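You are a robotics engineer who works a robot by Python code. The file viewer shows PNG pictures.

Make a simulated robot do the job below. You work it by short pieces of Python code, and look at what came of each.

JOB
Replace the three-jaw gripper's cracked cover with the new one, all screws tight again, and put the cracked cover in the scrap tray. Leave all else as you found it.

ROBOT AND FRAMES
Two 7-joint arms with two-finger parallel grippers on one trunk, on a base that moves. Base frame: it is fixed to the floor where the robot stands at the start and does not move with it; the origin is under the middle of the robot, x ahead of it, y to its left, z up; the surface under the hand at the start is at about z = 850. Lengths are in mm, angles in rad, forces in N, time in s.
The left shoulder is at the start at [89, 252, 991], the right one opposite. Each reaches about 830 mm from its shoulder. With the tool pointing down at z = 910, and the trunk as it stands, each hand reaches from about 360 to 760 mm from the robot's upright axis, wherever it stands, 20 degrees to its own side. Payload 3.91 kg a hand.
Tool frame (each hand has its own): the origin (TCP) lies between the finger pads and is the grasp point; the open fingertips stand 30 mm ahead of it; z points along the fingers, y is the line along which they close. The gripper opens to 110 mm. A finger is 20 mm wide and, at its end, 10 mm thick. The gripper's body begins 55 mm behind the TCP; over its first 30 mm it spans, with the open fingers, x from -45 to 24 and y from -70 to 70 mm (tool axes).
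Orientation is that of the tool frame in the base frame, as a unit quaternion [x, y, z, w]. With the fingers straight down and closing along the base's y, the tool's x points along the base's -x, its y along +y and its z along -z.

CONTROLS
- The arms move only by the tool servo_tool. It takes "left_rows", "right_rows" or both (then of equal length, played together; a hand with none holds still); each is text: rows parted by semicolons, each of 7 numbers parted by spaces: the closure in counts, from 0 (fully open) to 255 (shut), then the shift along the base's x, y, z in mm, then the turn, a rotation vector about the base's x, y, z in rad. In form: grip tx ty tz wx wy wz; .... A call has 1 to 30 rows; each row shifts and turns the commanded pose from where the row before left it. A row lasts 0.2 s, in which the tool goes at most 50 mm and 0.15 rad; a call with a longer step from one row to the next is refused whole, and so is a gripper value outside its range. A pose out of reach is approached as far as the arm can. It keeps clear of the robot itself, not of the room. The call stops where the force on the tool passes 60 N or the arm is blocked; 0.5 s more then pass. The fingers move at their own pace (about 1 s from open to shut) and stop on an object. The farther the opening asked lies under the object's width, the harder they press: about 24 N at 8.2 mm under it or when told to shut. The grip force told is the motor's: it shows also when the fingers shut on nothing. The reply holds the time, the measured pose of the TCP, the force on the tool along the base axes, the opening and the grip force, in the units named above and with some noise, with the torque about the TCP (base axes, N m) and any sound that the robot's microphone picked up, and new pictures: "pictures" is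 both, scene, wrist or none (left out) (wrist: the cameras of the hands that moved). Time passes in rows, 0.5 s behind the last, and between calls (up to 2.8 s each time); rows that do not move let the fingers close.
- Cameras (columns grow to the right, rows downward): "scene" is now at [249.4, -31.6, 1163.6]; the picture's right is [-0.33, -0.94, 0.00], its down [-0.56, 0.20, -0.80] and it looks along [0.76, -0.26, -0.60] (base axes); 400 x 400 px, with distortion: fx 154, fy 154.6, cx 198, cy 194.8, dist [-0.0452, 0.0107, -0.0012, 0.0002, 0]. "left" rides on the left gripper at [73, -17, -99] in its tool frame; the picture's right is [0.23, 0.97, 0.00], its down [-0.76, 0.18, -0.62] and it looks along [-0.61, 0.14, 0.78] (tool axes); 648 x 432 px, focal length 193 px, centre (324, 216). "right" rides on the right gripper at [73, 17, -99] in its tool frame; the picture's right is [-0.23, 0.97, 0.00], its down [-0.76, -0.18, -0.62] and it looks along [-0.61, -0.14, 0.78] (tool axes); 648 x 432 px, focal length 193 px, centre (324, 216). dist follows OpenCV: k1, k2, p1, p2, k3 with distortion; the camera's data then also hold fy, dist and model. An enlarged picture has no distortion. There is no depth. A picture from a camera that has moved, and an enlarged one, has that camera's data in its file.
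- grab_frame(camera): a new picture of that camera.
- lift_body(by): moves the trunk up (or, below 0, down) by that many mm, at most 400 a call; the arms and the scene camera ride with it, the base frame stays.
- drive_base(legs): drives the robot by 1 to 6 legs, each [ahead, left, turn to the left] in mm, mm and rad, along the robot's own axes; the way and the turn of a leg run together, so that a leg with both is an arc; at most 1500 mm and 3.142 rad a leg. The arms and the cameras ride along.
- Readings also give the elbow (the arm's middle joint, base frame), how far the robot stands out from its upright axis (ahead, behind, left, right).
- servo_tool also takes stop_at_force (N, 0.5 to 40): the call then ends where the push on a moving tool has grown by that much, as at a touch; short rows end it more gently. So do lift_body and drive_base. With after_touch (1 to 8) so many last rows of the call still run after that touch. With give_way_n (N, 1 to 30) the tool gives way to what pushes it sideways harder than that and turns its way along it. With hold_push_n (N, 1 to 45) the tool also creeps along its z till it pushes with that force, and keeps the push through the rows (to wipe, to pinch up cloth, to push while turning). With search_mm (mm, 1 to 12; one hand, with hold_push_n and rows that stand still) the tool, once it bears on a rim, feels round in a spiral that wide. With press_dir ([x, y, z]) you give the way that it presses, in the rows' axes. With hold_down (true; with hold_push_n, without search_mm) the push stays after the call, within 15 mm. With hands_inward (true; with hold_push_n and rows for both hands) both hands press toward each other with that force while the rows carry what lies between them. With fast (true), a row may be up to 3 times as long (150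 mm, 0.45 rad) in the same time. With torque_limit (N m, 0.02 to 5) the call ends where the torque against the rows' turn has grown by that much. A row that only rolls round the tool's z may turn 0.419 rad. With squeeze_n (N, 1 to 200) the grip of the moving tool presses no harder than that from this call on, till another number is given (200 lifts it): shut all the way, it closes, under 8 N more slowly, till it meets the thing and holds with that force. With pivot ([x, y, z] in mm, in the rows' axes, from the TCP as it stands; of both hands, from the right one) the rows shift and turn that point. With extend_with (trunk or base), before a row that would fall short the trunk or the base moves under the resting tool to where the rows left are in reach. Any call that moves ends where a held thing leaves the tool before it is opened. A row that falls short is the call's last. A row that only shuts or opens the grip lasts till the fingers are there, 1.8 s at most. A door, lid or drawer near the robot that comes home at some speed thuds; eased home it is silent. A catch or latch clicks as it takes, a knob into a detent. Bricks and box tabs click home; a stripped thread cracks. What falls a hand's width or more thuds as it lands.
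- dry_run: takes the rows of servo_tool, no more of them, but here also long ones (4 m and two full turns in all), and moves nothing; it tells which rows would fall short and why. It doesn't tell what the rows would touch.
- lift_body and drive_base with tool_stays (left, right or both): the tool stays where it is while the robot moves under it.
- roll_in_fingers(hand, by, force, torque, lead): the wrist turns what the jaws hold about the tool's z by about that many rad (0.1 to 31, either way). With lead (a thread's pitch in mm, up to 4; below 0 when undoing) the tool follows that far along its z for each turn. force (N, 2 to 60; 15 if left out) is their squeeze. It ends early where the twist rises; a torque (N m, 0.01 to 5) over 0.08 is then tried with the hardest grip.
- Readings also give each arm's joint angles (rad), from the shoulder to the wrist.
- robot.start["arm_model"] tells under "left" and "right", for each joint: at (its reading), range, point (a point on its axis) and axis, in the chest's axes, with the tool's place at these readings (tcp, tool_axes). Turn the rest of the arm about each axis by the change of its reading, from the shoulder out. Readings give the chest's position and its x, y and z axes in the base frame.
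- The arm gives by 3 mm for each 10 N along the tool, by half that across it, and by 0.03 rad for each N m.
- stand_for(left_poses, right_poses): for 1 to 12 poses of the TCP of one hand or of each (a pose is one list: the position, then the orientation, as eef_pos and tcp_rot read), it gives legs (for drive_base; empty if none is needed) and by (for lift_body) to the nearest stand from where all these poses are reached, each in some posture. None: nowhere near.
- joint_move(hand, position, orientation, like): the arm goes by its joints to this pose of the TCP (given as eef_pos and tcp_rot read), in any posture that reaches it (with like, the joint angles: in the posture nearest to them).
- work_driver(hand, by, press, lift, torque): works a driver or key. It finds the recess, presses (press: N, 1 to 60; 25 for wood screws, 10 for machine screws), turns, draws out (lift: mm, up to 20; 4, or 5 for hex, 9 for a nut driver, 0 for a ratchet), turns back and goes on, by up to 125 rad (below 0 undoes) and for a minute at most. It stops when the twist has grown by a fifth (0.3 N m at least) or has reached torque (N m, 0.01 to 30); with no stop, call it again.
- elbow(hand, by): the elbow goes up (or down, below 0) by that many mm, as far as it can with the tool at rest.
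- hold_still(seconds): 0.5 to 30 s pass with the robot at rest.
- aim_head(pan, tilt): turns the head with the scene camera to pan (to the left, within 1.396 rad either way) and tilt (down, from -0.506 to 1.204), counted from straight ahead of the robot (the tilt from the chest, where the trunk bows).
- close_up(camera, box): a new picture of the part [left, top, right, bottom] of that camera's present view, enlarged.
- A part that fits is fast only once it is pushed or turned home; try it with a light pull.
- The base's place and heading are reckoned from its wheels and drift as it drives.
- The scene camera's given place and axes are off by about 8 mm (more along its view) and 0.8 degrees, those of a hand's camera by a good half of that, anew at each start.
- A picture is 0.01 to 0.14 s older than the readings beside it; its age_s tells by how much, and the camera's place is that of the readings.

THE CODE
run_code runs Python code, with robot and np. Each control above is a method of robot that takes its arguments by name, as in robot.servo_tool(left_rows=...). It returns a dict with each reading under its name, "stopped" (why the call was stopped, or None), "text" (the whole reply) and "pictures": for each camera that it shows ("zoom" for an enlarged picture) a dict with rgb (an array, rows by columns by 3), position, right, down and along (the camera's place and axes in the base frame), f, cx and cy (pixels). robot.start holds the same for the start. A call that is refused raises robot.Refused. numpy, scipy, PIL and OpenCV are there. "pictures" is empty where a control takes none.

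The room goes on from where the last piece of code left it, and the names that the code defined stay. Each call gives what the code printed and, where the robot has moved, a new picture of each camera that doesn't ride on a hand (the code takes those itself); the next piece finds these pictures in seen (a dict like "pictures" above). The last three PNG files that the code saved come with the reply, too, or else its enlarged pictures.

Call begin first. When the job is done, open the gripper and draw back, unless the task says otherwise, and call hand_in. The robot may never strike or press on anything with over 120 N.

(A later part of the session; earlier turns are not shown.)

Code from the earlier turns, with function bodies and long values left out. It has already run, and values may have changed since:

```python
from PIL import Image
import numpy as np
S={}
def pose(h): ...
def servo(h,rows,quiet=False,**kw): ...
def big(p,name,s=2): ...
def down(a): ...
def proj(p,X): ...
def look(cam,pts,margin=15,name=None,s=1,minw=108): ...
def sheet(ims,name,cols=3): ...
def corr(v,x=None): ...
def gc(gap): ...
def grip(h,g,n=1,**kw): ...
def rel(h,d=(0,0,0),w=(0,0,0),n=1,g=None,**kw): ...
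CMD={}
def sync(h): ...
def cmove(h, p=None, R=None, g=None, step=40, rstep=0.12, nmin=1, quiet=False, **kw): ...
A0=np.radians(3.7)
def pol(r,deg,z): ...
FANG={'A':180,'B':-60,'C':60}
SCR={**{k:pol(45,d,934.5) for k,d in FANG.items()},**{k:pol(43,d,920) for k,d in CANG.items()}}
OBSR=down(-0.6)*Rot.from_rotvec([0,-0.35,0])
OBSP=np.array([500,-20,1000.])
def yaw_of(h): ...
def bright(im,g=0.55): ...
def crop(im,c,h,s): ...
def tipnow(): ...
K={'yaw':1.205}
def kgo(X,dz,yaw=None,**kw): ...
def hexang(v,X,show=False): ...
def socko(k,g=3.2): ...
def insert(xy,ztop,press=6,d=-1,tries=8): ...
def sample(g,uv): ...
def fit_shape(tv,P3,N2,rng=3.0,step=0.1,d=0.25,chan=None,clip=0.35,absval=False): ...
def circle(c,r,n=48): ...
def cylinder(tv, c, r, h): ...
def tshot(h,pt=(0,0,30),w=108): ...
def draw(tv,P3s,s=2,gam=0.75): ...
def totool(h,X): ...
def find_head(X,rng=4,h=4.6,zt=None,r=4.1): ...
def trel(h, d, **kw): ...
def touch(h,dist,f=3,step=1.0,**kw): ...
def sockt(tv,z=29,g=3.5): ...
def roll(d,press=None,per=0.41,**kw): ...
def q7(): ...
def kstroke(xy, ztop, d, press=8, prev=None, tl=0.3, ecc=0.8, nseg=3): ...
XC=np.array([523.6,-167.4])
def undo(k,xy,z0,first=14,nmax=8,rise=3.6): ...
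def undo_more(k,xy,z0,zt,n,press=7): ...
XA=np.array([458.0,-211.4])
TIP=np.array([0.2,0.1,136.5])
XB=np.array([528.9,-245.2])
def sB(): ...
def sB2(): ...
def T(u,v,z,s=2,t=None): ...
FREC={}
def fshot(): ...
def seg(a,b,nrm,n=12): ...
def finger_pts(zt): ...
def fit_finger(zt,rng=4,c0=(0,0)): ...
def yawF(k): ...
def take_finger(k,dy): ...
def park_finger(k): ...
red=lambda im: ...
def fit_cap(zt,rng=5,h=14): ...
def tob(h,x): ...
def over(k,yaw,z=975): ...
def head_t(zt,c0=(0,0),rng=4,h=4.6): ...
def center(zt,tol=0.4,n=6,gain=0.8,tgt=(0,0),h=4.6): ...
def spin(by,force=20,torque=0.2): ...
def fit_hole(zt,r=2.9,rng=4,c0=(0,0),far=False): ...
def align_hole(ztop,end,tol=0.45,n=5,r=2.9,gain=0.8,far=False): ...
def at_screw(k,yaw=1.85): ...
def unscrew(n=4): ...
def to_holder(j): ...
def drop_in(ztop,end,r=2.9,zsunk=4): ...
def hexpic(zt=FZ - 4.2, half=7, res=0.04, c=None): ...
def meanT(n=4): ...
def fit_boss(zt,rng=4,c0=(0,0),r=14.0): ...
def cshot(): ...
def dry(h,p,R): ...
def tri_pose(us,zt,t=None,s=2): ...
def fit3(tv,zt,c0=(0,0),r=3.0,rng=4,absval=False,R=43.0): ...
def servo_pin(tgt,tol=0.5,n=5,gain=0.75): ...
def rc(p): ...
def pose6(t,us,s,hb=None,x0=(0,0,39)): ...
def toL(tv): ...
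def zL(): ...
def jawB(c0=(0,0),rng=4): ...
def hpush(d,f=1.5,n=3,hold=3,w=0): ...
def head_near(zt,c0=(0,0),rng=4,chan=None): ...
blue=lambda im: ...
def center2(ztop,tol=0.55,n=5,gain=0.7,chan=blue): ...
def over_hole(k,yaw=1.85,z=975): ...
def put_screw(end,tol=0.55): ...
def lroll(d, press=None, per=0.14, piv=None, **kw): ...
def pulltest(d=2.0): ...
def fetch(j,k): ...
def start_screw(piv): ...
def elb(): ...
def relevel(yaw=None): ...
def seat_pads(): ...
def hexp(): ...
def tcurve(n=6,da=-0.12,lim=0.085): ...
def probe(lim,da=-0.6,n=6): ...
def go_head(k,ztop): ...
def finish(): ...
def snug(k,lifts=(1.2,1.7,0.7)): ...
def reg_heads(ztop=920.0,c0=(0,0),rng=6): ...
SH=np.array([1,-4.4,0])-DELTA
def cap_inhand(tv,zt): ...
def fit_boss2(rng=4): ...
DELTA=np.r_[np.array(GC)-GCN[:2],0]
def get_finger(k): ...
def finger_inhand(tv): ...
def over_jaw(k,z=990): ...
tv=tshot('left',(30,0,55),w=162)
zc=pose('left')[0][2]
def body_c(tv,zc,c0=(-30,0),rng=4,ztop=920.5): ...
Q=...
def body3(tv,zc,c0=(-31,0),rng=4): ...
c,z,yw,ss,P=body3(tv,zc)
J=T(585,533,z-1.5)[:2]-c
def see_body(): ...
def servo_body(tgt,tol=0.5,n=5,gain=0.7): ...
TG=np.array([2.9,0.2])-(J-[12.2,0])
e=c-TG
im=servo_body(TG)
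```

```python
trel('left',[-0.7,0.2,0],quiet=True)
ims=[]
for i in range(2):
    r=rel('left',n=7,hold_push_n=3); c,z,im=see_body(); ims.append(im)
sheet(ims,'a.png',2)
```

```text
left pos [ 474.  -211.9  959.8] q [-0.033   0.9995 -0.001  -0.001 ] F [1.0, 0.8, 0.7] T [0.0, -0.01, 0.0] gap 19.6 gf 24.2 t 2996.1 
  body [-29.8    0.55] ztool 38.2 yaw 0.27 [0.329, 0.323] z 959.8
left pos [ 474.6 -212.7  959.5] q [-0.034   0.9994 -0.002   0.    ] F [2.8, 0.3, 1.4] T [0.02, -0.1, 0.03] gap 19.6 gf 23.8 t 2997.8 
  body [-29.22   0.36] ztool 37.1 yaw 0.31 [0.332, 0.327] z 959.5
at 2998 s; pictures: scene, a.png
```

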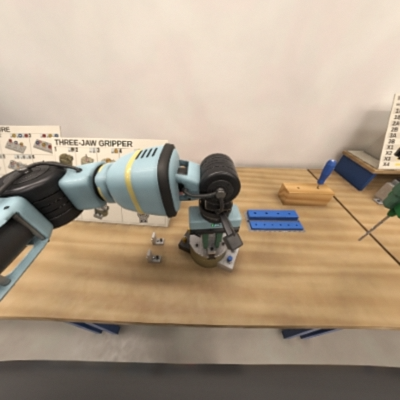

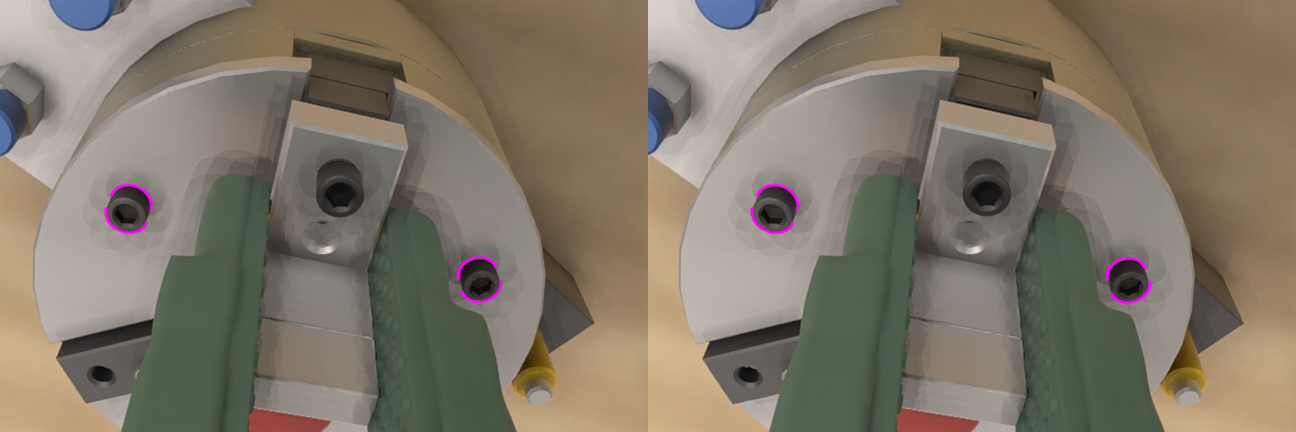

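```python
ims=[]
for i in range(3):
    F=np.array(S['left_wrist_force']); d=np.clip(F[:2]*0.18,-0.6,0.6) if np.hypot(*F[:2])>1.5 else np.zeros(2)
    rows=[[255,d[0]/2,d[1]/2,0,0,0,0]]*2+[[255,0,0,0,0,0,0]]*5
    r=servo('left',rows,hold_push_n=4.5); c,z,im=see_body(); ims.append(im)
sheet(ims,'a.png',3)
```

```text
left pos [ 474.5 -209.7  956.5] q [-0.032   0.9995 -0.002  -0.002 ] F [0.3, 0.2, 3.4] T [0.05, 0.01, 0.0] gap 19.6 gf 24.5 t 2999.4 
  body [-29.16   0.34] ztool 33.9 yaw 0.23 [0.333, 0.324] z 956.5
left pos [ 474.5 -209.7  956.5] q [-0.032   0.9995 -0.002  -0.002 ] F [0.5, 0.3, 4.3] T [0.04, 0.0, -0.02] gap 19.6 gf 24.1 t 3001.0 
  body [-29.1    0.35] ztool 33.8 yaw 0.23 [0.333, 0.324] z 956.5
left pos [ 474.5 -209.8  956.5] q [-0.032   0.9995 -0.002  -0.002 ] F [0.7, 0.2, 3.9] T [0.02, 0.0, 0.04] gap 19.6 gf 24.0 t 3002.6 
  body [-29.16   0.39] ztool 33.9 yaw 0.23 [0.333, 0.325] z 956.5
at 3003 s; pictures: scene, a.png
```

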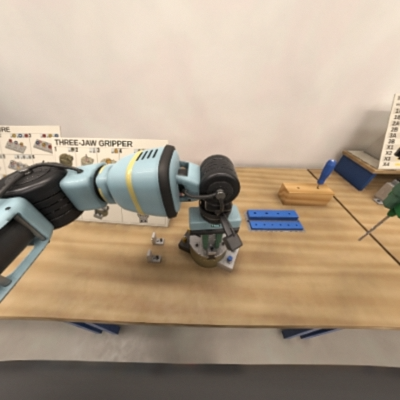

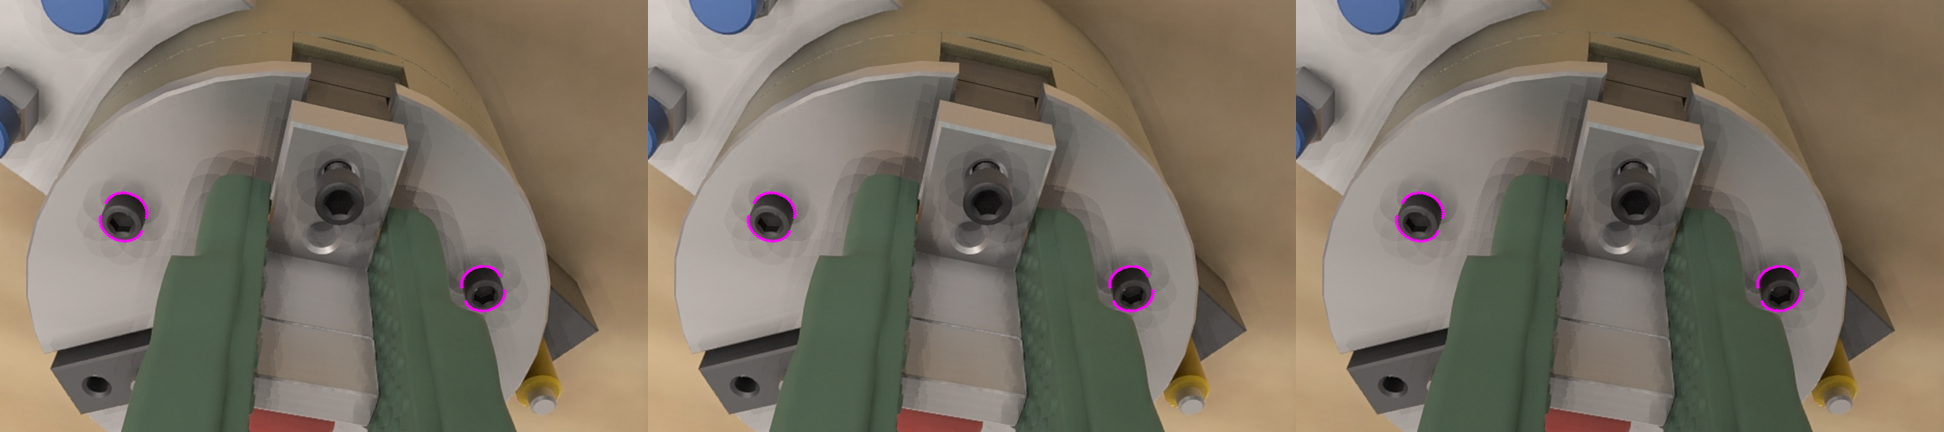

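```python
rel('left',[0,0,0.9],quiet=True); grip('left',gc(32),3,quiet=True)
a=fshot()['rgb']; rel('left',[0,0,45],n=6,quiet=True); Image.fromarray(bright(a,0.75)).save('b.png')
SH=SH+[2.5,0,0]
get_finger('C'); FH=finger_inhand(fshot())
```

```text
finger offset [0.8 0.5] 0.141
left pos [472.2 -38.7 883.6] q [ 0.7076 -0.7066 -0.002   0.001 ] F [0.2, 0.5, -0.4] T [0.01, -0.01, 0.01] gap 33.8 gf 0.1 t 3018.0 
finger offset [ 0.6 -0.1] 0.184
left pos [472.3 -38.7 883.6] q [ 0.7076 -0.7066 -0.002   0.001 ] F [0.0, -0.5, -0.1] T [0.02, 0.0, -0.02] gap 19.7 gf 23.9 t 3019.1 
left pos [471.  -39.4 914.5] q [ 0.7076 -0.7066 -0.002   0.001 ] F [-0.1, 0.3, -0.3] T [-0.02, 0.02, 0.03] gap 19.7 gf 23.9 t 3021.5 
in hand 0.179 25.0 [1.35 0.05]
at 3022 s; pictures: scene, b.png, a.png
```

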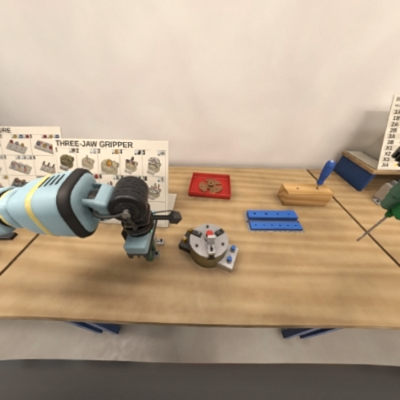

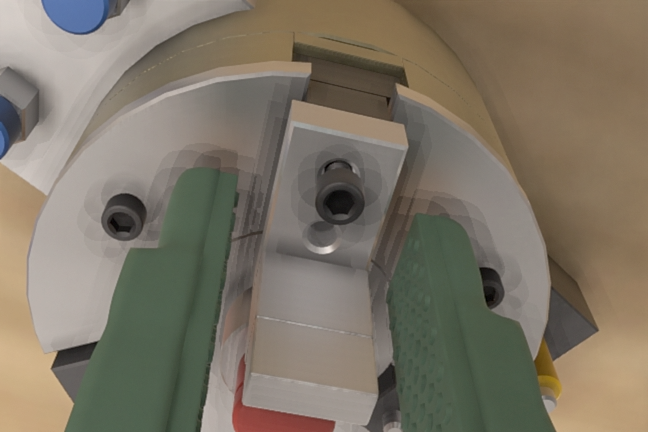

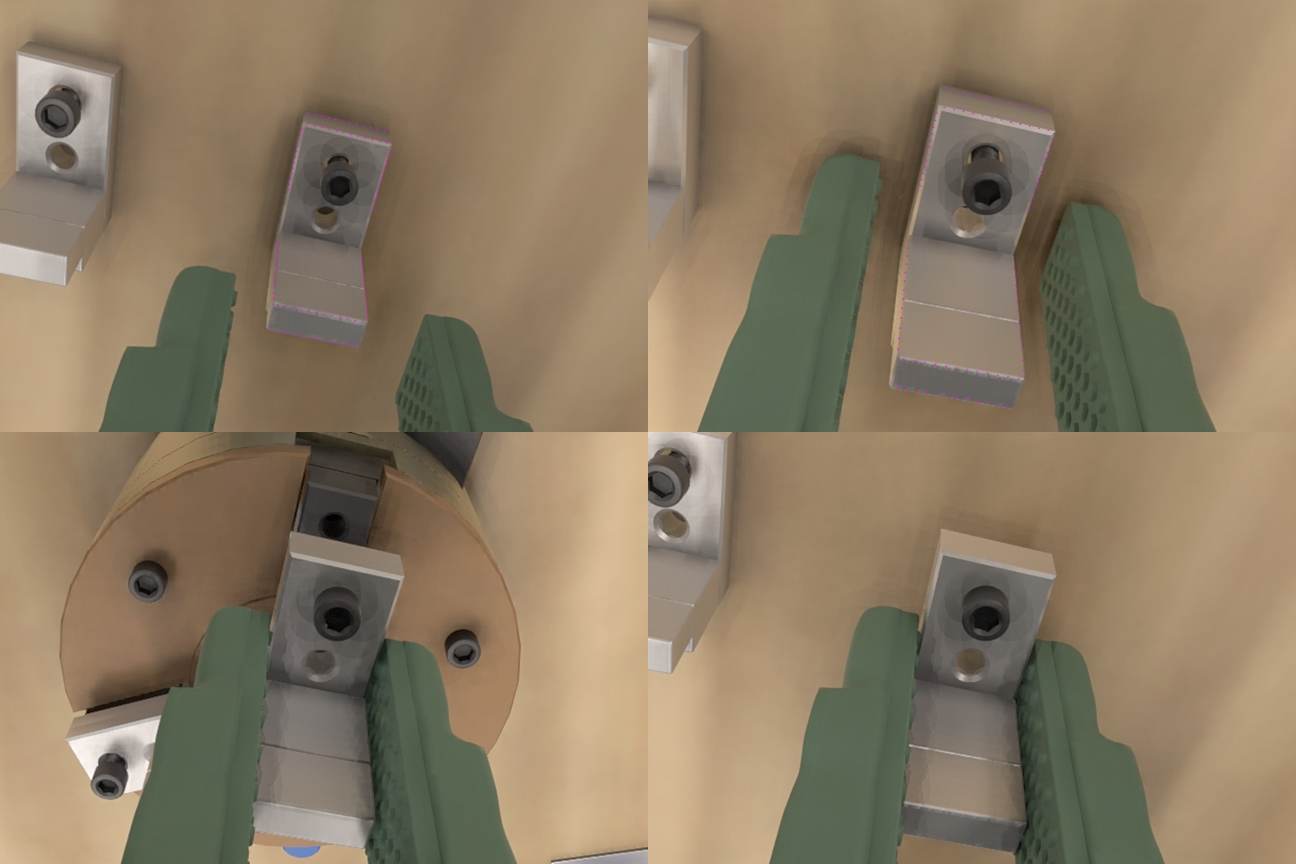

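```python
over_jaw('C')
tv=tshot('left',(30,0,55),w=162); big(tv,'a.png',2); zc=pose('left')[0][2]
c,z,yw,ss,P=body3(tv,zc); print('now',c.round(2),round(zc-z,1),round(yw,2),ss)
```

```text
left pos [ 519.7 -182.3  989.8] q [ 0.8499  0.5269  0.     -0.001 ] F [-0.5, -1.3, 0.2] T [0.03, 0.0, 0.0] gap 19.7 gf 23.8 t 3029.7 
now [-30.79  -0.64] 922.1 -0.0 [0.336, 0.341]
at 3030 s; pictures: scene, a.png
```

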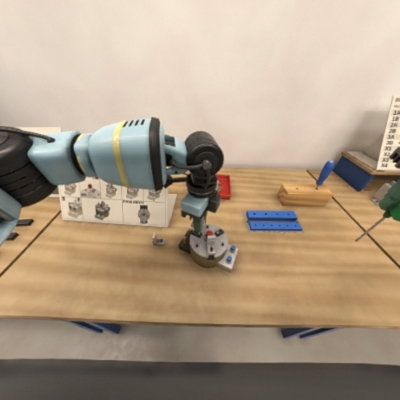

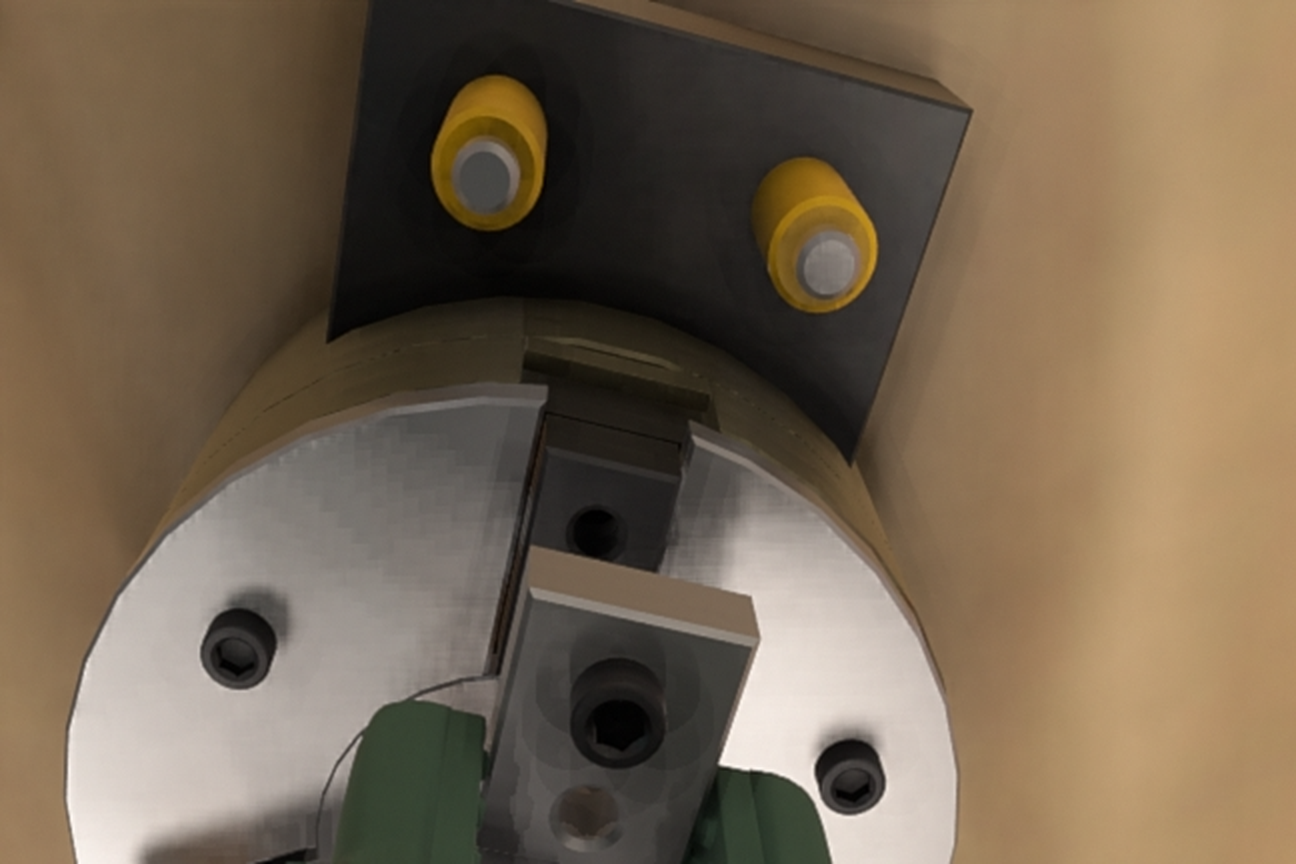

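```python
def place_finger(jaw_px,pin_px):
    J=T(*jaw_px,z-1.5)[:2]-c; dp=(T(*pin_px,25.5)-T(587,828,25.5))[:2]
    TG=np.array([-29.2,0.35])+dp-(J-[45.79,0.02]); print('J',J.round(2),'dp',dp.round(2),'target',TG.round(2))
    e=c-TG; trel('left',[e[0]*0.8,e[1]*0.8,0],quiet=True)
    touch('left',pose('left')[0][2]-965,f=2.5,step=2); rel('left',n=1,quiet=True)
    ims=[servo_body(TG)]
    for i in range(4):
        F=np.array(S['left_wrist_force']); d=np.clip(F[:2]*0.18,-0.6,0.6) if np.hypot(*F[:2])>1.5 else np.zeros(2)
        rows=[[255,d[0]/2,d[1]/2,0,0,0,0]]*2+[[255,0,0,0,0,0,0]]*5
        r=servo('left',rows,hold_push_n=3 if i<1 else 4.5); cc,zz,im=see_body(); ims.append(im)
        if zz<35.5 and S['left_wrist_force'][2]>2.5: break
    sheet(ims,'a.png',3); return zz
zz=place_finger((596,535),(587,817))
```

```text
J [45.42 -0.61] dp [ 1.14 -0.28] target [-27.69   0.7 ]
left pos [ 516.8 -185.1  964.9] q [ 0.8499  0.5269  0.     -0.001 ] F [-0.5, 0.6, -0.5] T [0.01, 0.02, -0.03] gap 19.7 gf 24.0 t 3033.5 
  body [-27.78   0.83] ztool 43.1 yaw 0.04 [0.336, 0.341] z 964.9
left pos [ 515.4 -183.9  958.2] q [ 0.8499  0.5269  0.001  -0.002 ] F [3.5, 0.6, 0.5] T [0.03, -0.08, 0.0] gap 19.7 gf 23.8 t 3035.5 
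  body [-28.02   0.56] ztool 36.5 yaw -0.00 [0.338, 0.341] z 958.2
left pos [ 516.4 -184.5  957.6] q [ 0.8499  0.5269  0.     -0.001 ] F [0.8, 0.0, 3.8] T [-0.01, -0.04, 0.01] gap 19.7 gf 23.8 t 3037.1 
  body [-28.01   0.6 ] ztool 34.9 yaw -0.00 [0.341, 0.343] z 957.6
at 3037 s; pictures: scene, a.png
```

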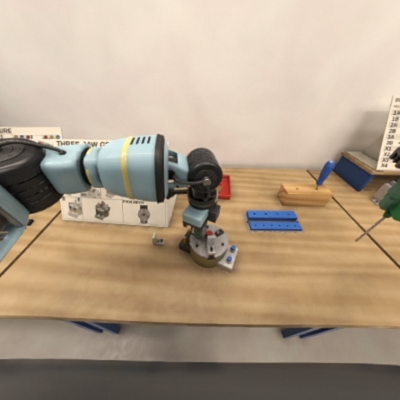

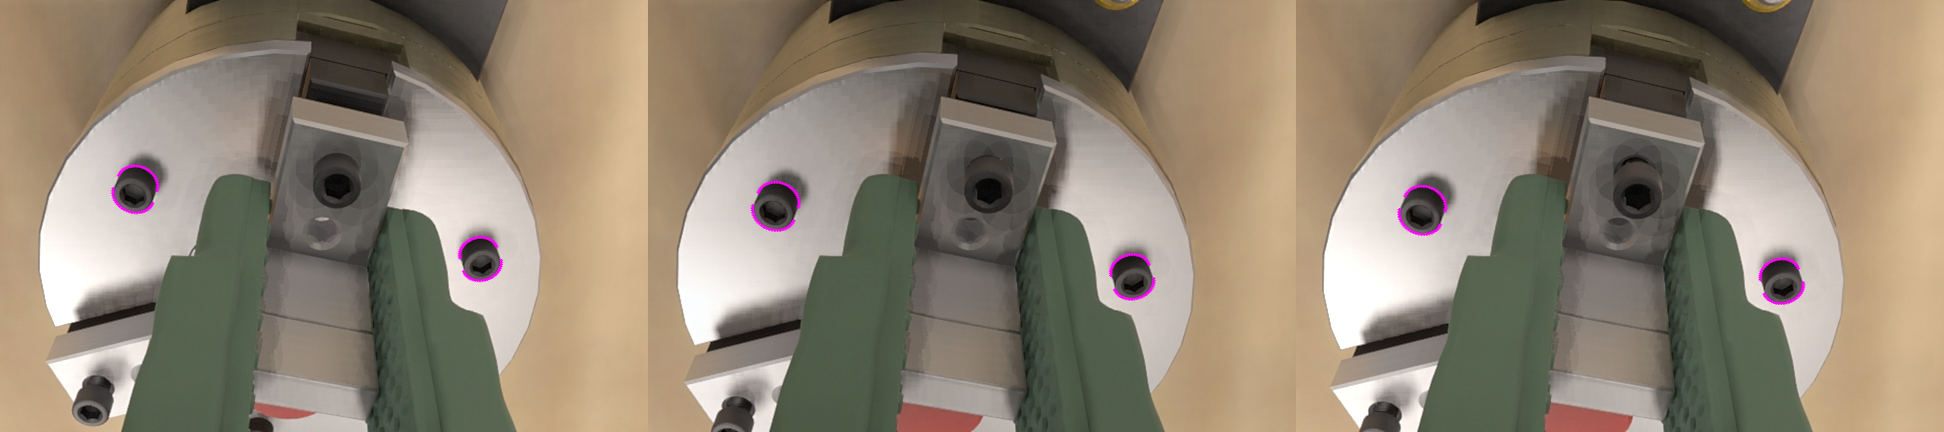

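```python
r=rel('left',n=5,hold_push_n=6); cc,zz,im=see_body()
rel('left',[0,0,1.5],quiet=True); grip('left',gc(32),3,quiet=True)
a=fshot()['rgb']; rel('left',[0,0,45],n=6,quiet=True); sheet([im,bright(a,0.75)],'b.png',2)
sync('left'); P=CMD['left'][0].copy(); P[2]=1030; cmove('left',P,down(3.0),quiet=True)
get_finger('B'); FH=finger_inhand(fshot())
over_jaw('B')
tv=tshot('left',(30,0,55),w=162); big(tv,'c.png',2); zc=pose('left')[0][2]
c,z,yw,ss,P=body3(tv,zc); print('now',c.round(2),round(zc-z,1),round(yw,2),ss)
```

```text
left pos [ 516.4 -184.5  957.6] q [ 0.8499  0.5269  0.001  -0.002 ] F [-0.6, 0.7, 4.6] T [0.01, -0.03, 0.0] gap 19.7 gf 24.2 t 3038.3 
  body [-28.04   0.59] ztool 35.0 yaw -0.04 [0.341, 0.343] z 957.6
finger offset [-2.1  -1.45] 0.141
left pos [532.5 -39.4 886.8] q [ 0.7091 -0.7051  0.001   0.002 ] F [-0.1, -1.3, 0.7] T [0.03, -0.03, 0.0] gap 33.6 gf 0.0 t 3055.8 
finger offset [0.9  0.15] 0.171
left pos [532.4 -39.6 886.8] q [ 0.7091 -0.7051  0.001   0.002 ] F [0.1, 0.1, 0.5] T [0.0, 0.0, 0.07] gap 19.7 gf 24.1 t 3056.9 
left pos [531.3 -38.7 919. ] q [ 0.7091 -0.7051  0.001   0.002 ] F [0.2, 0.3, -0.3] T [0.01, 0.04, -0.02] gap 19.7 gf 23.9 t 3059.3 
in hand 0.199 27.5 [ 1.8  -0.05]
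left pos [ 521.7 -234.7  987. ] q [ 0.881 -0.473  0.     0.   ] F [0.2, 0.2, -0.6] T [0.01, 0.01, -0.04] gap 19.7 gf 24.4 t 3064.2 
now [-30.06   0.12] 921.8 -0.15 [0.31, 0.311]
at 3065 s; pictures: scene, b.png, a.png, c.png
```

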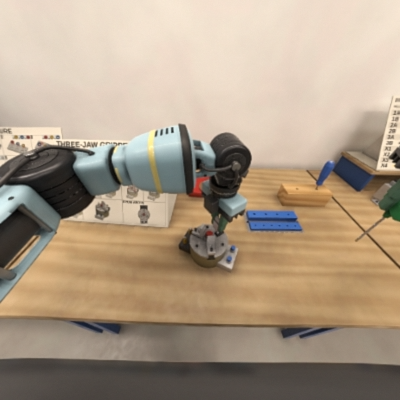

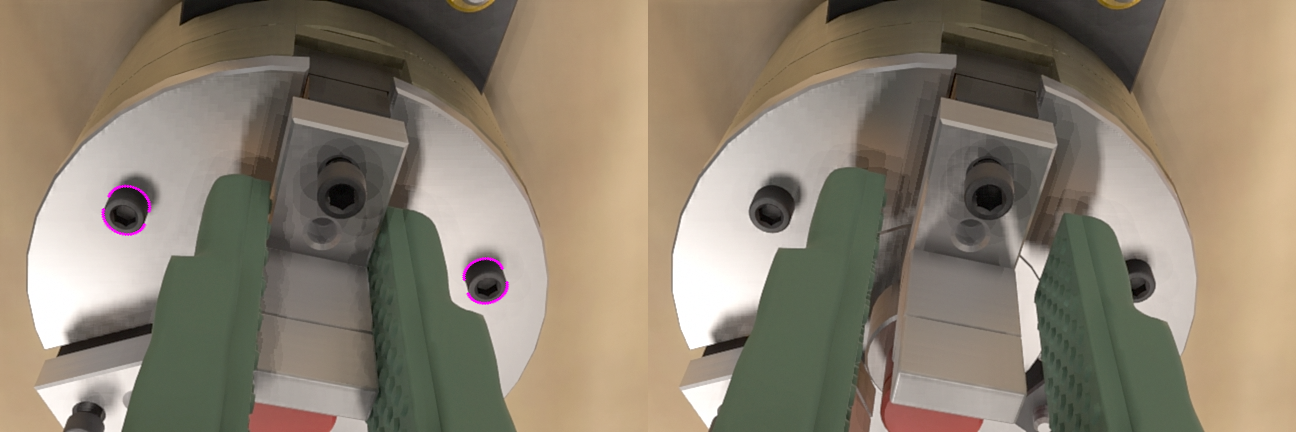

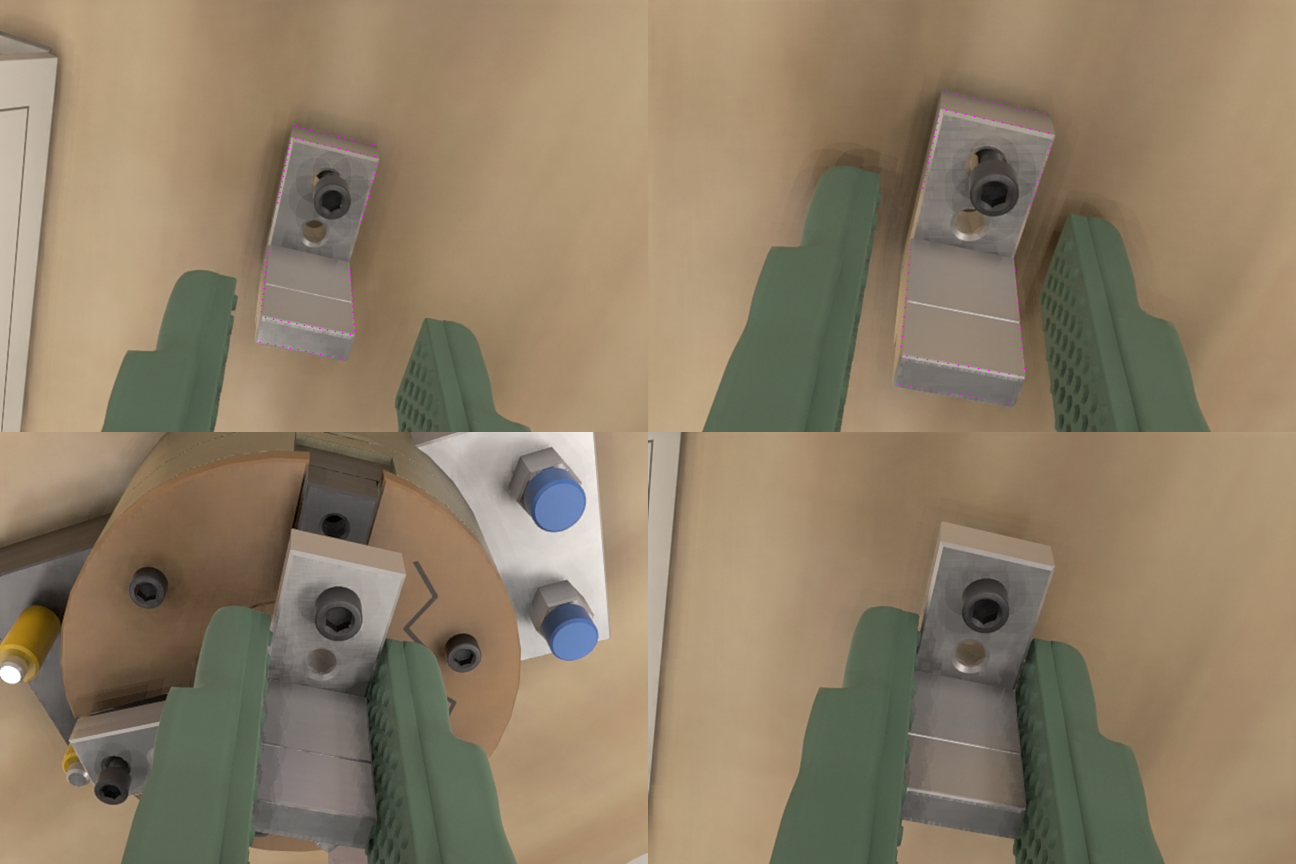

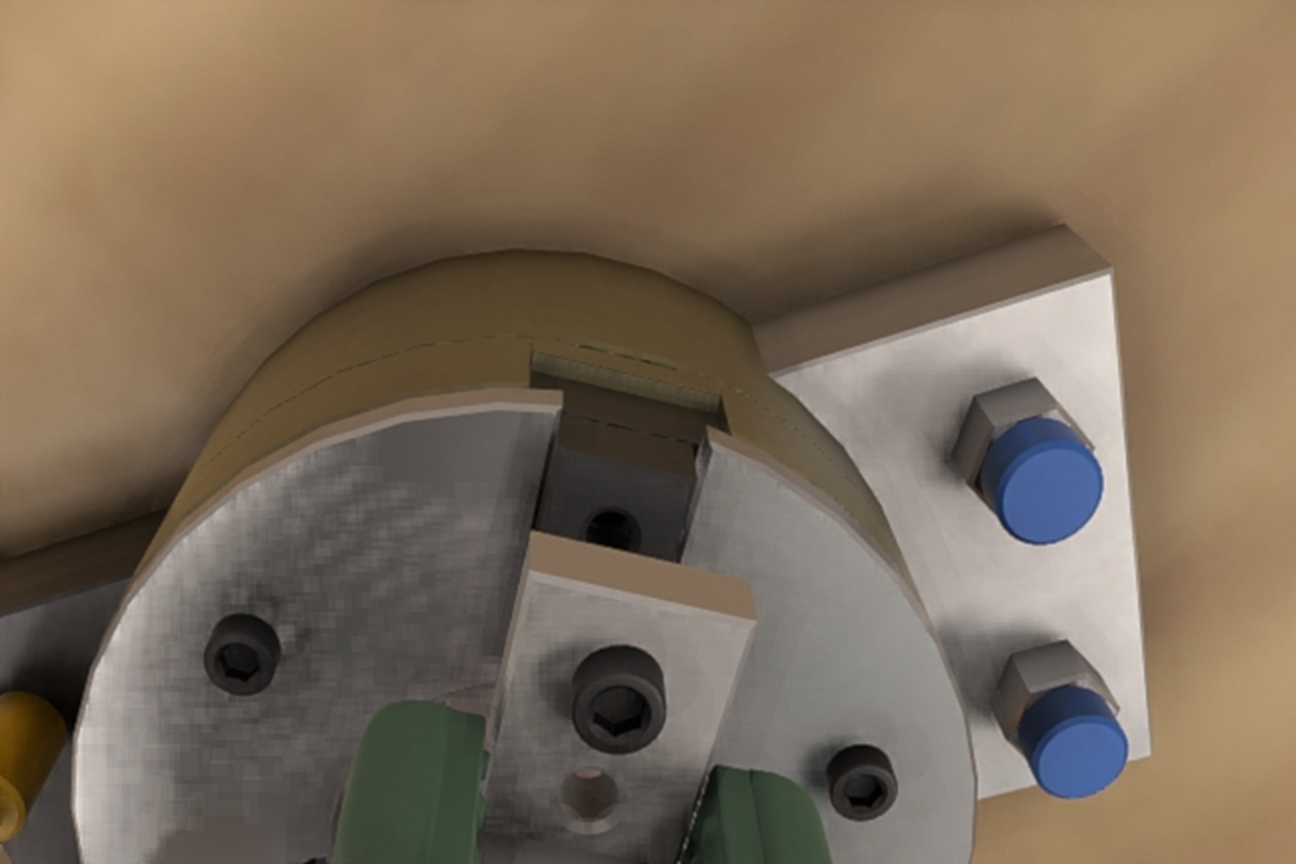

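```python
def place_finger(jaw_px,pin_px,zt):
    J=T(*jaw_px,z-1.5)[:2]-c; dp=(T(*pin_px,zt)-T(587,828,25.5))[:2]
    TG=np.array([-29.2,0.35])+dp-(J-[45.79,0.02]); print('J',J.round(2),'dp',dp.round(2),'target',TG.round(2))
    e=c-TG; trel('left',[e[0]*0.8,e[1]*0.8,0],quiet=True)
    touch('left',pose('left')[0][2]-(965+zt-25.5),f=2.5,step=2); rel('left',n=1,quiet=True)
    ims=[servo_body(TG)]
    for i in range(4):
        F=np.array(S['left_wrist_force']); d=np.clip(F[:2]*0.18,-0.6,0.6) if np.hypot(*F[:2])>1.5 else np.zeros(2)
        rows=[[255,d[0]/2,d[1]/2,0,0,0,0]]*2+[[255,0,0,0,0,0,0]]*5
        r=servo('left',rows,hold_push_n=3 if i<1 else 5); cc,zz,im=see_body(); ims.append(im)
        if zz<35+zt-25.5 and S['left_wrist_force'][2]>2.5 and i>1: break
    sheet(ims,'a.png',3); return zz
zz=place_finger((611,536),(588,797),28.3)
```

```text
J [45.87 -0.06] dp [ 1.59 -0.27] target [-27.69   0.16]
left pos [ 520.  -230.5  968. ] q [ 0.881 -0.473  0.     0.   ] F [0.1, -0.7, -1.7] T [0.02, 0.02, -0.01] gap 19.7 gf 24.6 t 3067.4 
  body [-26.7    1.95] ztool 46.1 yaw -0.00 [0.271, 0.27] z 968.1
  body [-27.63  -0.14] ztool 46.0 yaw -0.15 [0.297, 0.317] z 968.5
left pos [ 519.7 -231.8  961.3] q [ 0.881 -0.473  0.     0.   ] F [0.6, 0.2, -1.2] T [0.01, -0.05, 0.03] gap 19.7 gf 23.8 t 3070.1 
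  body [-27.78   0.1 ] ztool 38.9 yaw -0.15 [0.3, 0.314] z 961.3
left pos [ 519.4 -232.5  960. ] q [ 0.8815 -0.4722  0.001   0.002 ] F [-0.3, 0.2, 4.6] T [-0.05, -0.02, 0.02] gap 19.7 gf 24.0 t 3071.7 
  body [-27.94  -0.07] ztool 37.5 yaw -0.11 [0.298, 0.316] z 960.0
left pos [ 519.4 -232.5  960. ] q [ 0.8815 -0.4722  0.001   0.002 ] F [-1.0, 0.5, 3.3] T [-0.09, -0.04, 0.05] gap 19.7 gf 23.9 t 3073.3 
  body [-28.02  -0.09] ztool 37.6 yaw -0.15 [0.301, 0.314] z 960.0
at 3073 s; pictures: scene, a.png
```

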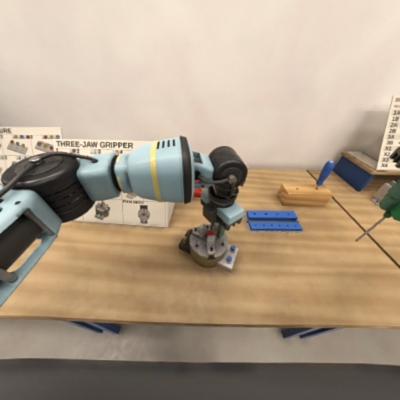

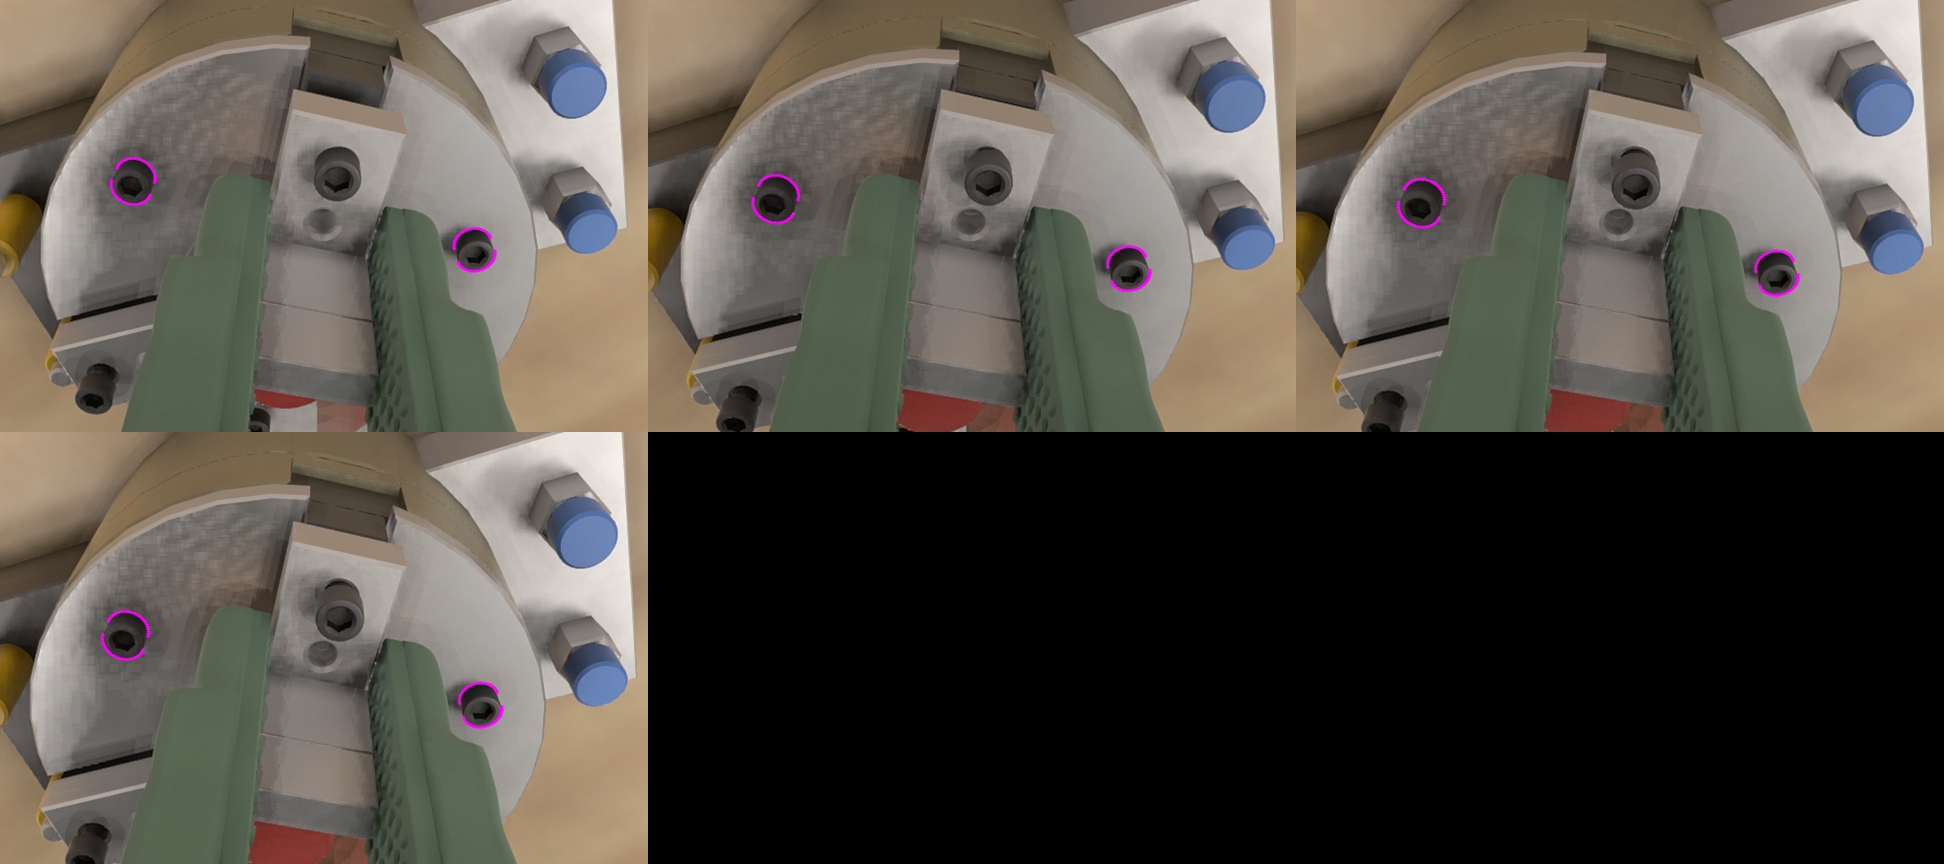

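```python
rel('left',[0,0,1.0],quiet=True); grip('left',gc(32),3,quiet=True)
rel('left',[0,0,45],n=6,quiet=True)
sync('left'); P=CMD['left'][0].copy(); P[2]=1035; cmove('left',P,quiet=True)
cmove('left',OBSP+np.array([0,0,35]),OBSR,step=25,quiet=True); cmove('left',OBSP,OBSR); rel('left',n=2,quiet=True)
v=look('left',np.array([pol(52,a,z) for a in (60,180,-60) for z in (915,945)]+[pol(0,0,965)])-DELTA,4,'a.png',2)
z=look('scene',np.array([pol(58,a,915) for a in range(0,360,45)]+[pol(0,0,965)])-DELTA,3,'b.png',3)
print(DELTA,K,TIP,SCR,XA,XB,XC)
```

```text
left pos [ 502.9  -21.6 1002.5] q [ 0.2929  0.9397 -0.052   0.1689] F [-0.2, 0.2, 0.2] T [-0.01, -0.06, 0.02] gap 31.5 gf 0.0 t 3082.9 
[ 0.65453205 -4.01780702  0.        ] {'yaw': -0.6} [  0.2   0.1 136.5] {'A': array([ 459.69379718, -215.40395387,  934.5       ]), 'B': array([ 530.06799924, -249.6379355 ,  934.5       ]), 'C': array([ 525.03820359, -171.85811063,  934.5       ]), 'a': array([ 548.01037159, -209.42511075,  920.        ]), 'b': array([ 481.24168962, -176.42597275,  920.        ]), 'c': array([ 486.04793879, -250.74891651,  920.        ])} [ 458.  -211.4] [ 528.9 -245.2] [ 523.6 -167.4]
at 3083 s; pictures: scene, a.png, b.png
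```

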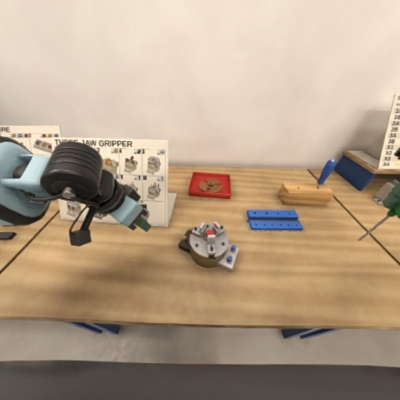

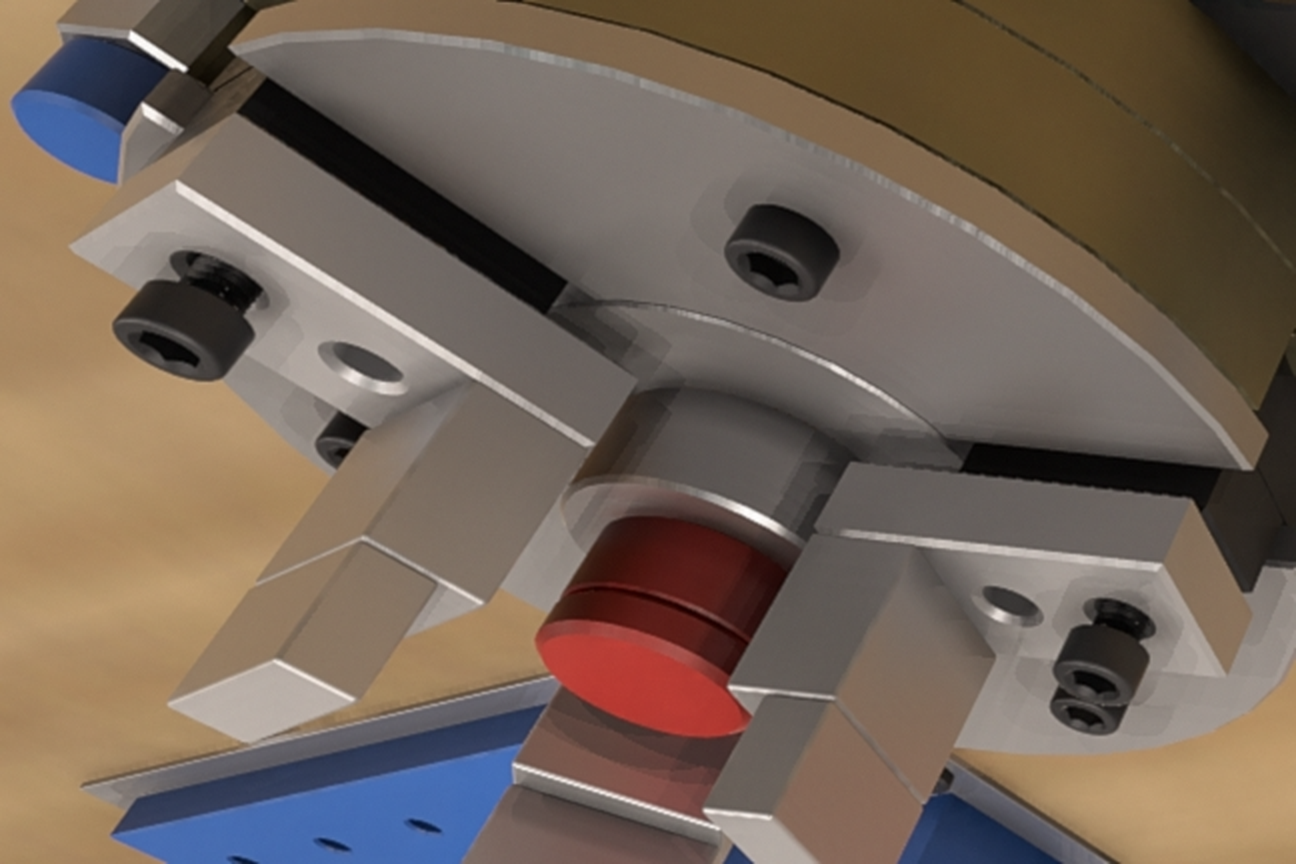

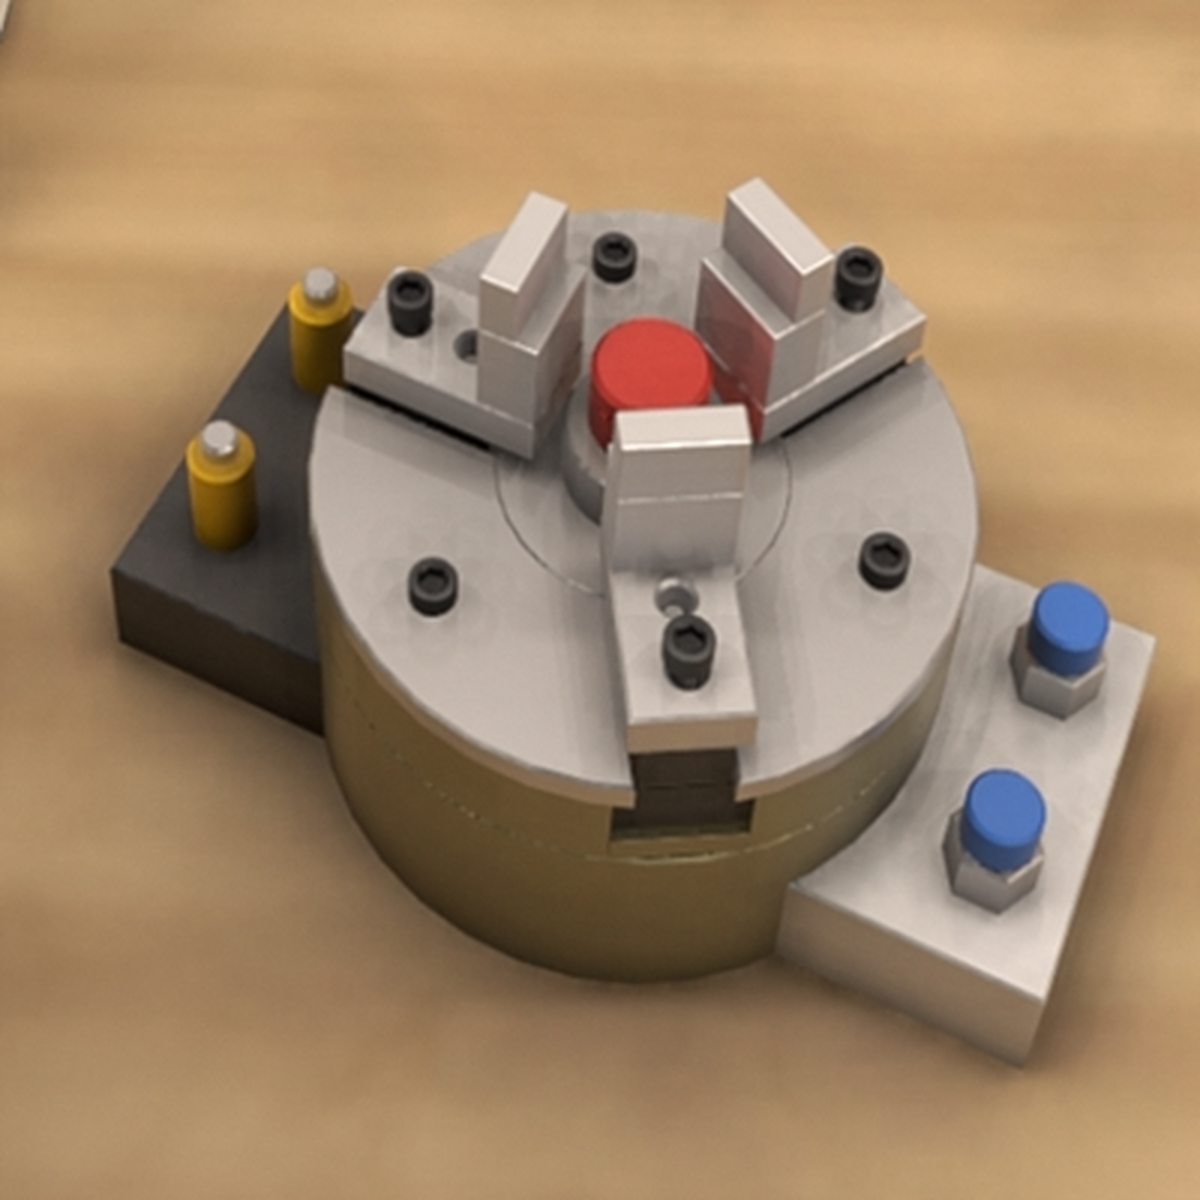

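```python
sync('right'); K['yaw']=yaw_of('right'); print(K, q7())
dD=np.array([1.0,-4.4])-DELTA[:2]
XK={k:np.array(x)+dD+0.4*np.array([np.cos(A0+np.radians(FANG[k])),np.sin(A0+np.radians(FANG[k]))]) for k,x in dict(A=XA,B=XB,C=XC).items()}; print(XK)
def key_over(xy,z0,dz=3):
    X=np.r_[np.array(xy)+DELTA[:2],z0]; H=1118-136.5-z0
    kgo(X,H,quiet=True,step=25); y1=K['yaw']+(q7()+2.7)
    kgo(X,H,(K['yaw']+y1)/2,quiet=True); kgo(X,H,y1,quiet=True); kgo(X,dz,step=12); rel('right',n=1,quiet=True)
    print('tip',tipnow().round(1),'yaw',round(K['yaw'],2),'q7',q7(),S['right_elbow'])
def kpic(xy,z=935):
    X=np.r_[xy,z]; a=look('scene',np.array([X,X+[0,0,12]]),margin=8); b=look('left',np.array([X,X+[0,0,8]]),8)
    qa=proj(a,X+[0,0,3])[0]; qb=proj(corr(b),X+[0,0,3])[0]
    return [crop(bright(a['rgb'],0.8),qa,100,2)[:400,:400],crop(bright(b['rgb'],0.8),qb,100,2)[:400,:400]]
key_over(XK['A'],938.5)
sheet(kpic(XK['A']),'a.png',2)
```

```text
{'yaw': np.float64(-0.5986145588813685)} -1.723
{'A': array([ 457.9463017, -211.8080059]), 'B': array([ 529.46740572, -245.91497462]), 'C': array([ 524.12269642, -167.4235984 ])}
right pos [ 458.5 -209.8 1078.9] q [-0.4828  0.8757  0.002  -0.002 ] F [0.5, -0.1, -0.1] T [-0.03, -0.01, 0.01] gap 21.4 gf 24.0 t 3091.4 
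tip [ 457.8 -209.3  942.5] yaw 1.01 q7 -2.613 [419.8, -514.5, 1214.9]
at 3092 s; pictures: scene, a.png
```

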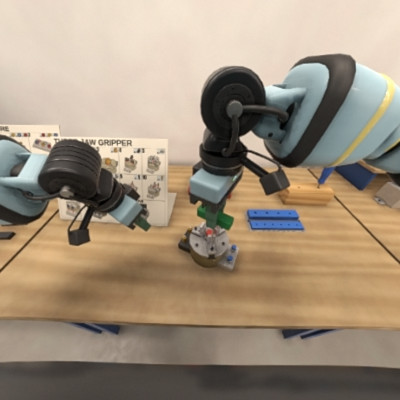

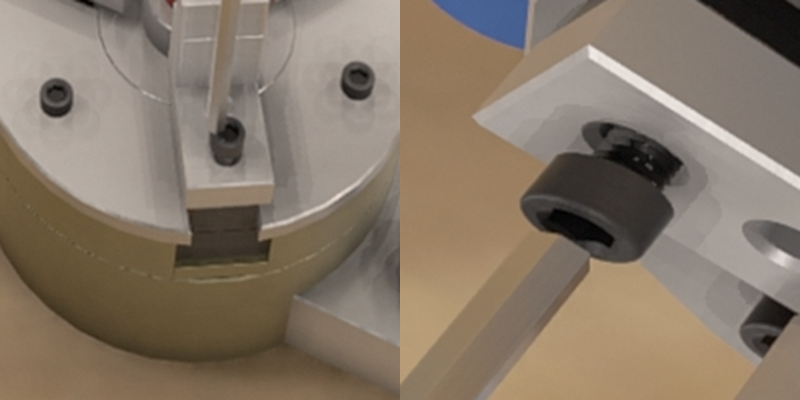

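```python
XK['A']=XK['A']+[0,-0.5]
e=XK['A']-tipnow()[:2]; rel('right',[e[0]*0.8,e[1]*0.8,-1.5],n=2,quiet=True); rel('right',n=1,quiet=True); print(tipnow().round(1))
ims=kpic(XK['A'])
n=insert(XK['A'],938.6,press=5,tries=3); print(n,tipnow().round(1),S['right_wrist_force'])
ims+=kpic(XK['A']); sheet(ims,'a.png',4)
```

```text
[ 458.6 -211.5  940.5]
3 [ 458.4 -212.8  935.6] [0.2, -0.2, 3.7]
at 3098 s; pictures: scene, a.png
```

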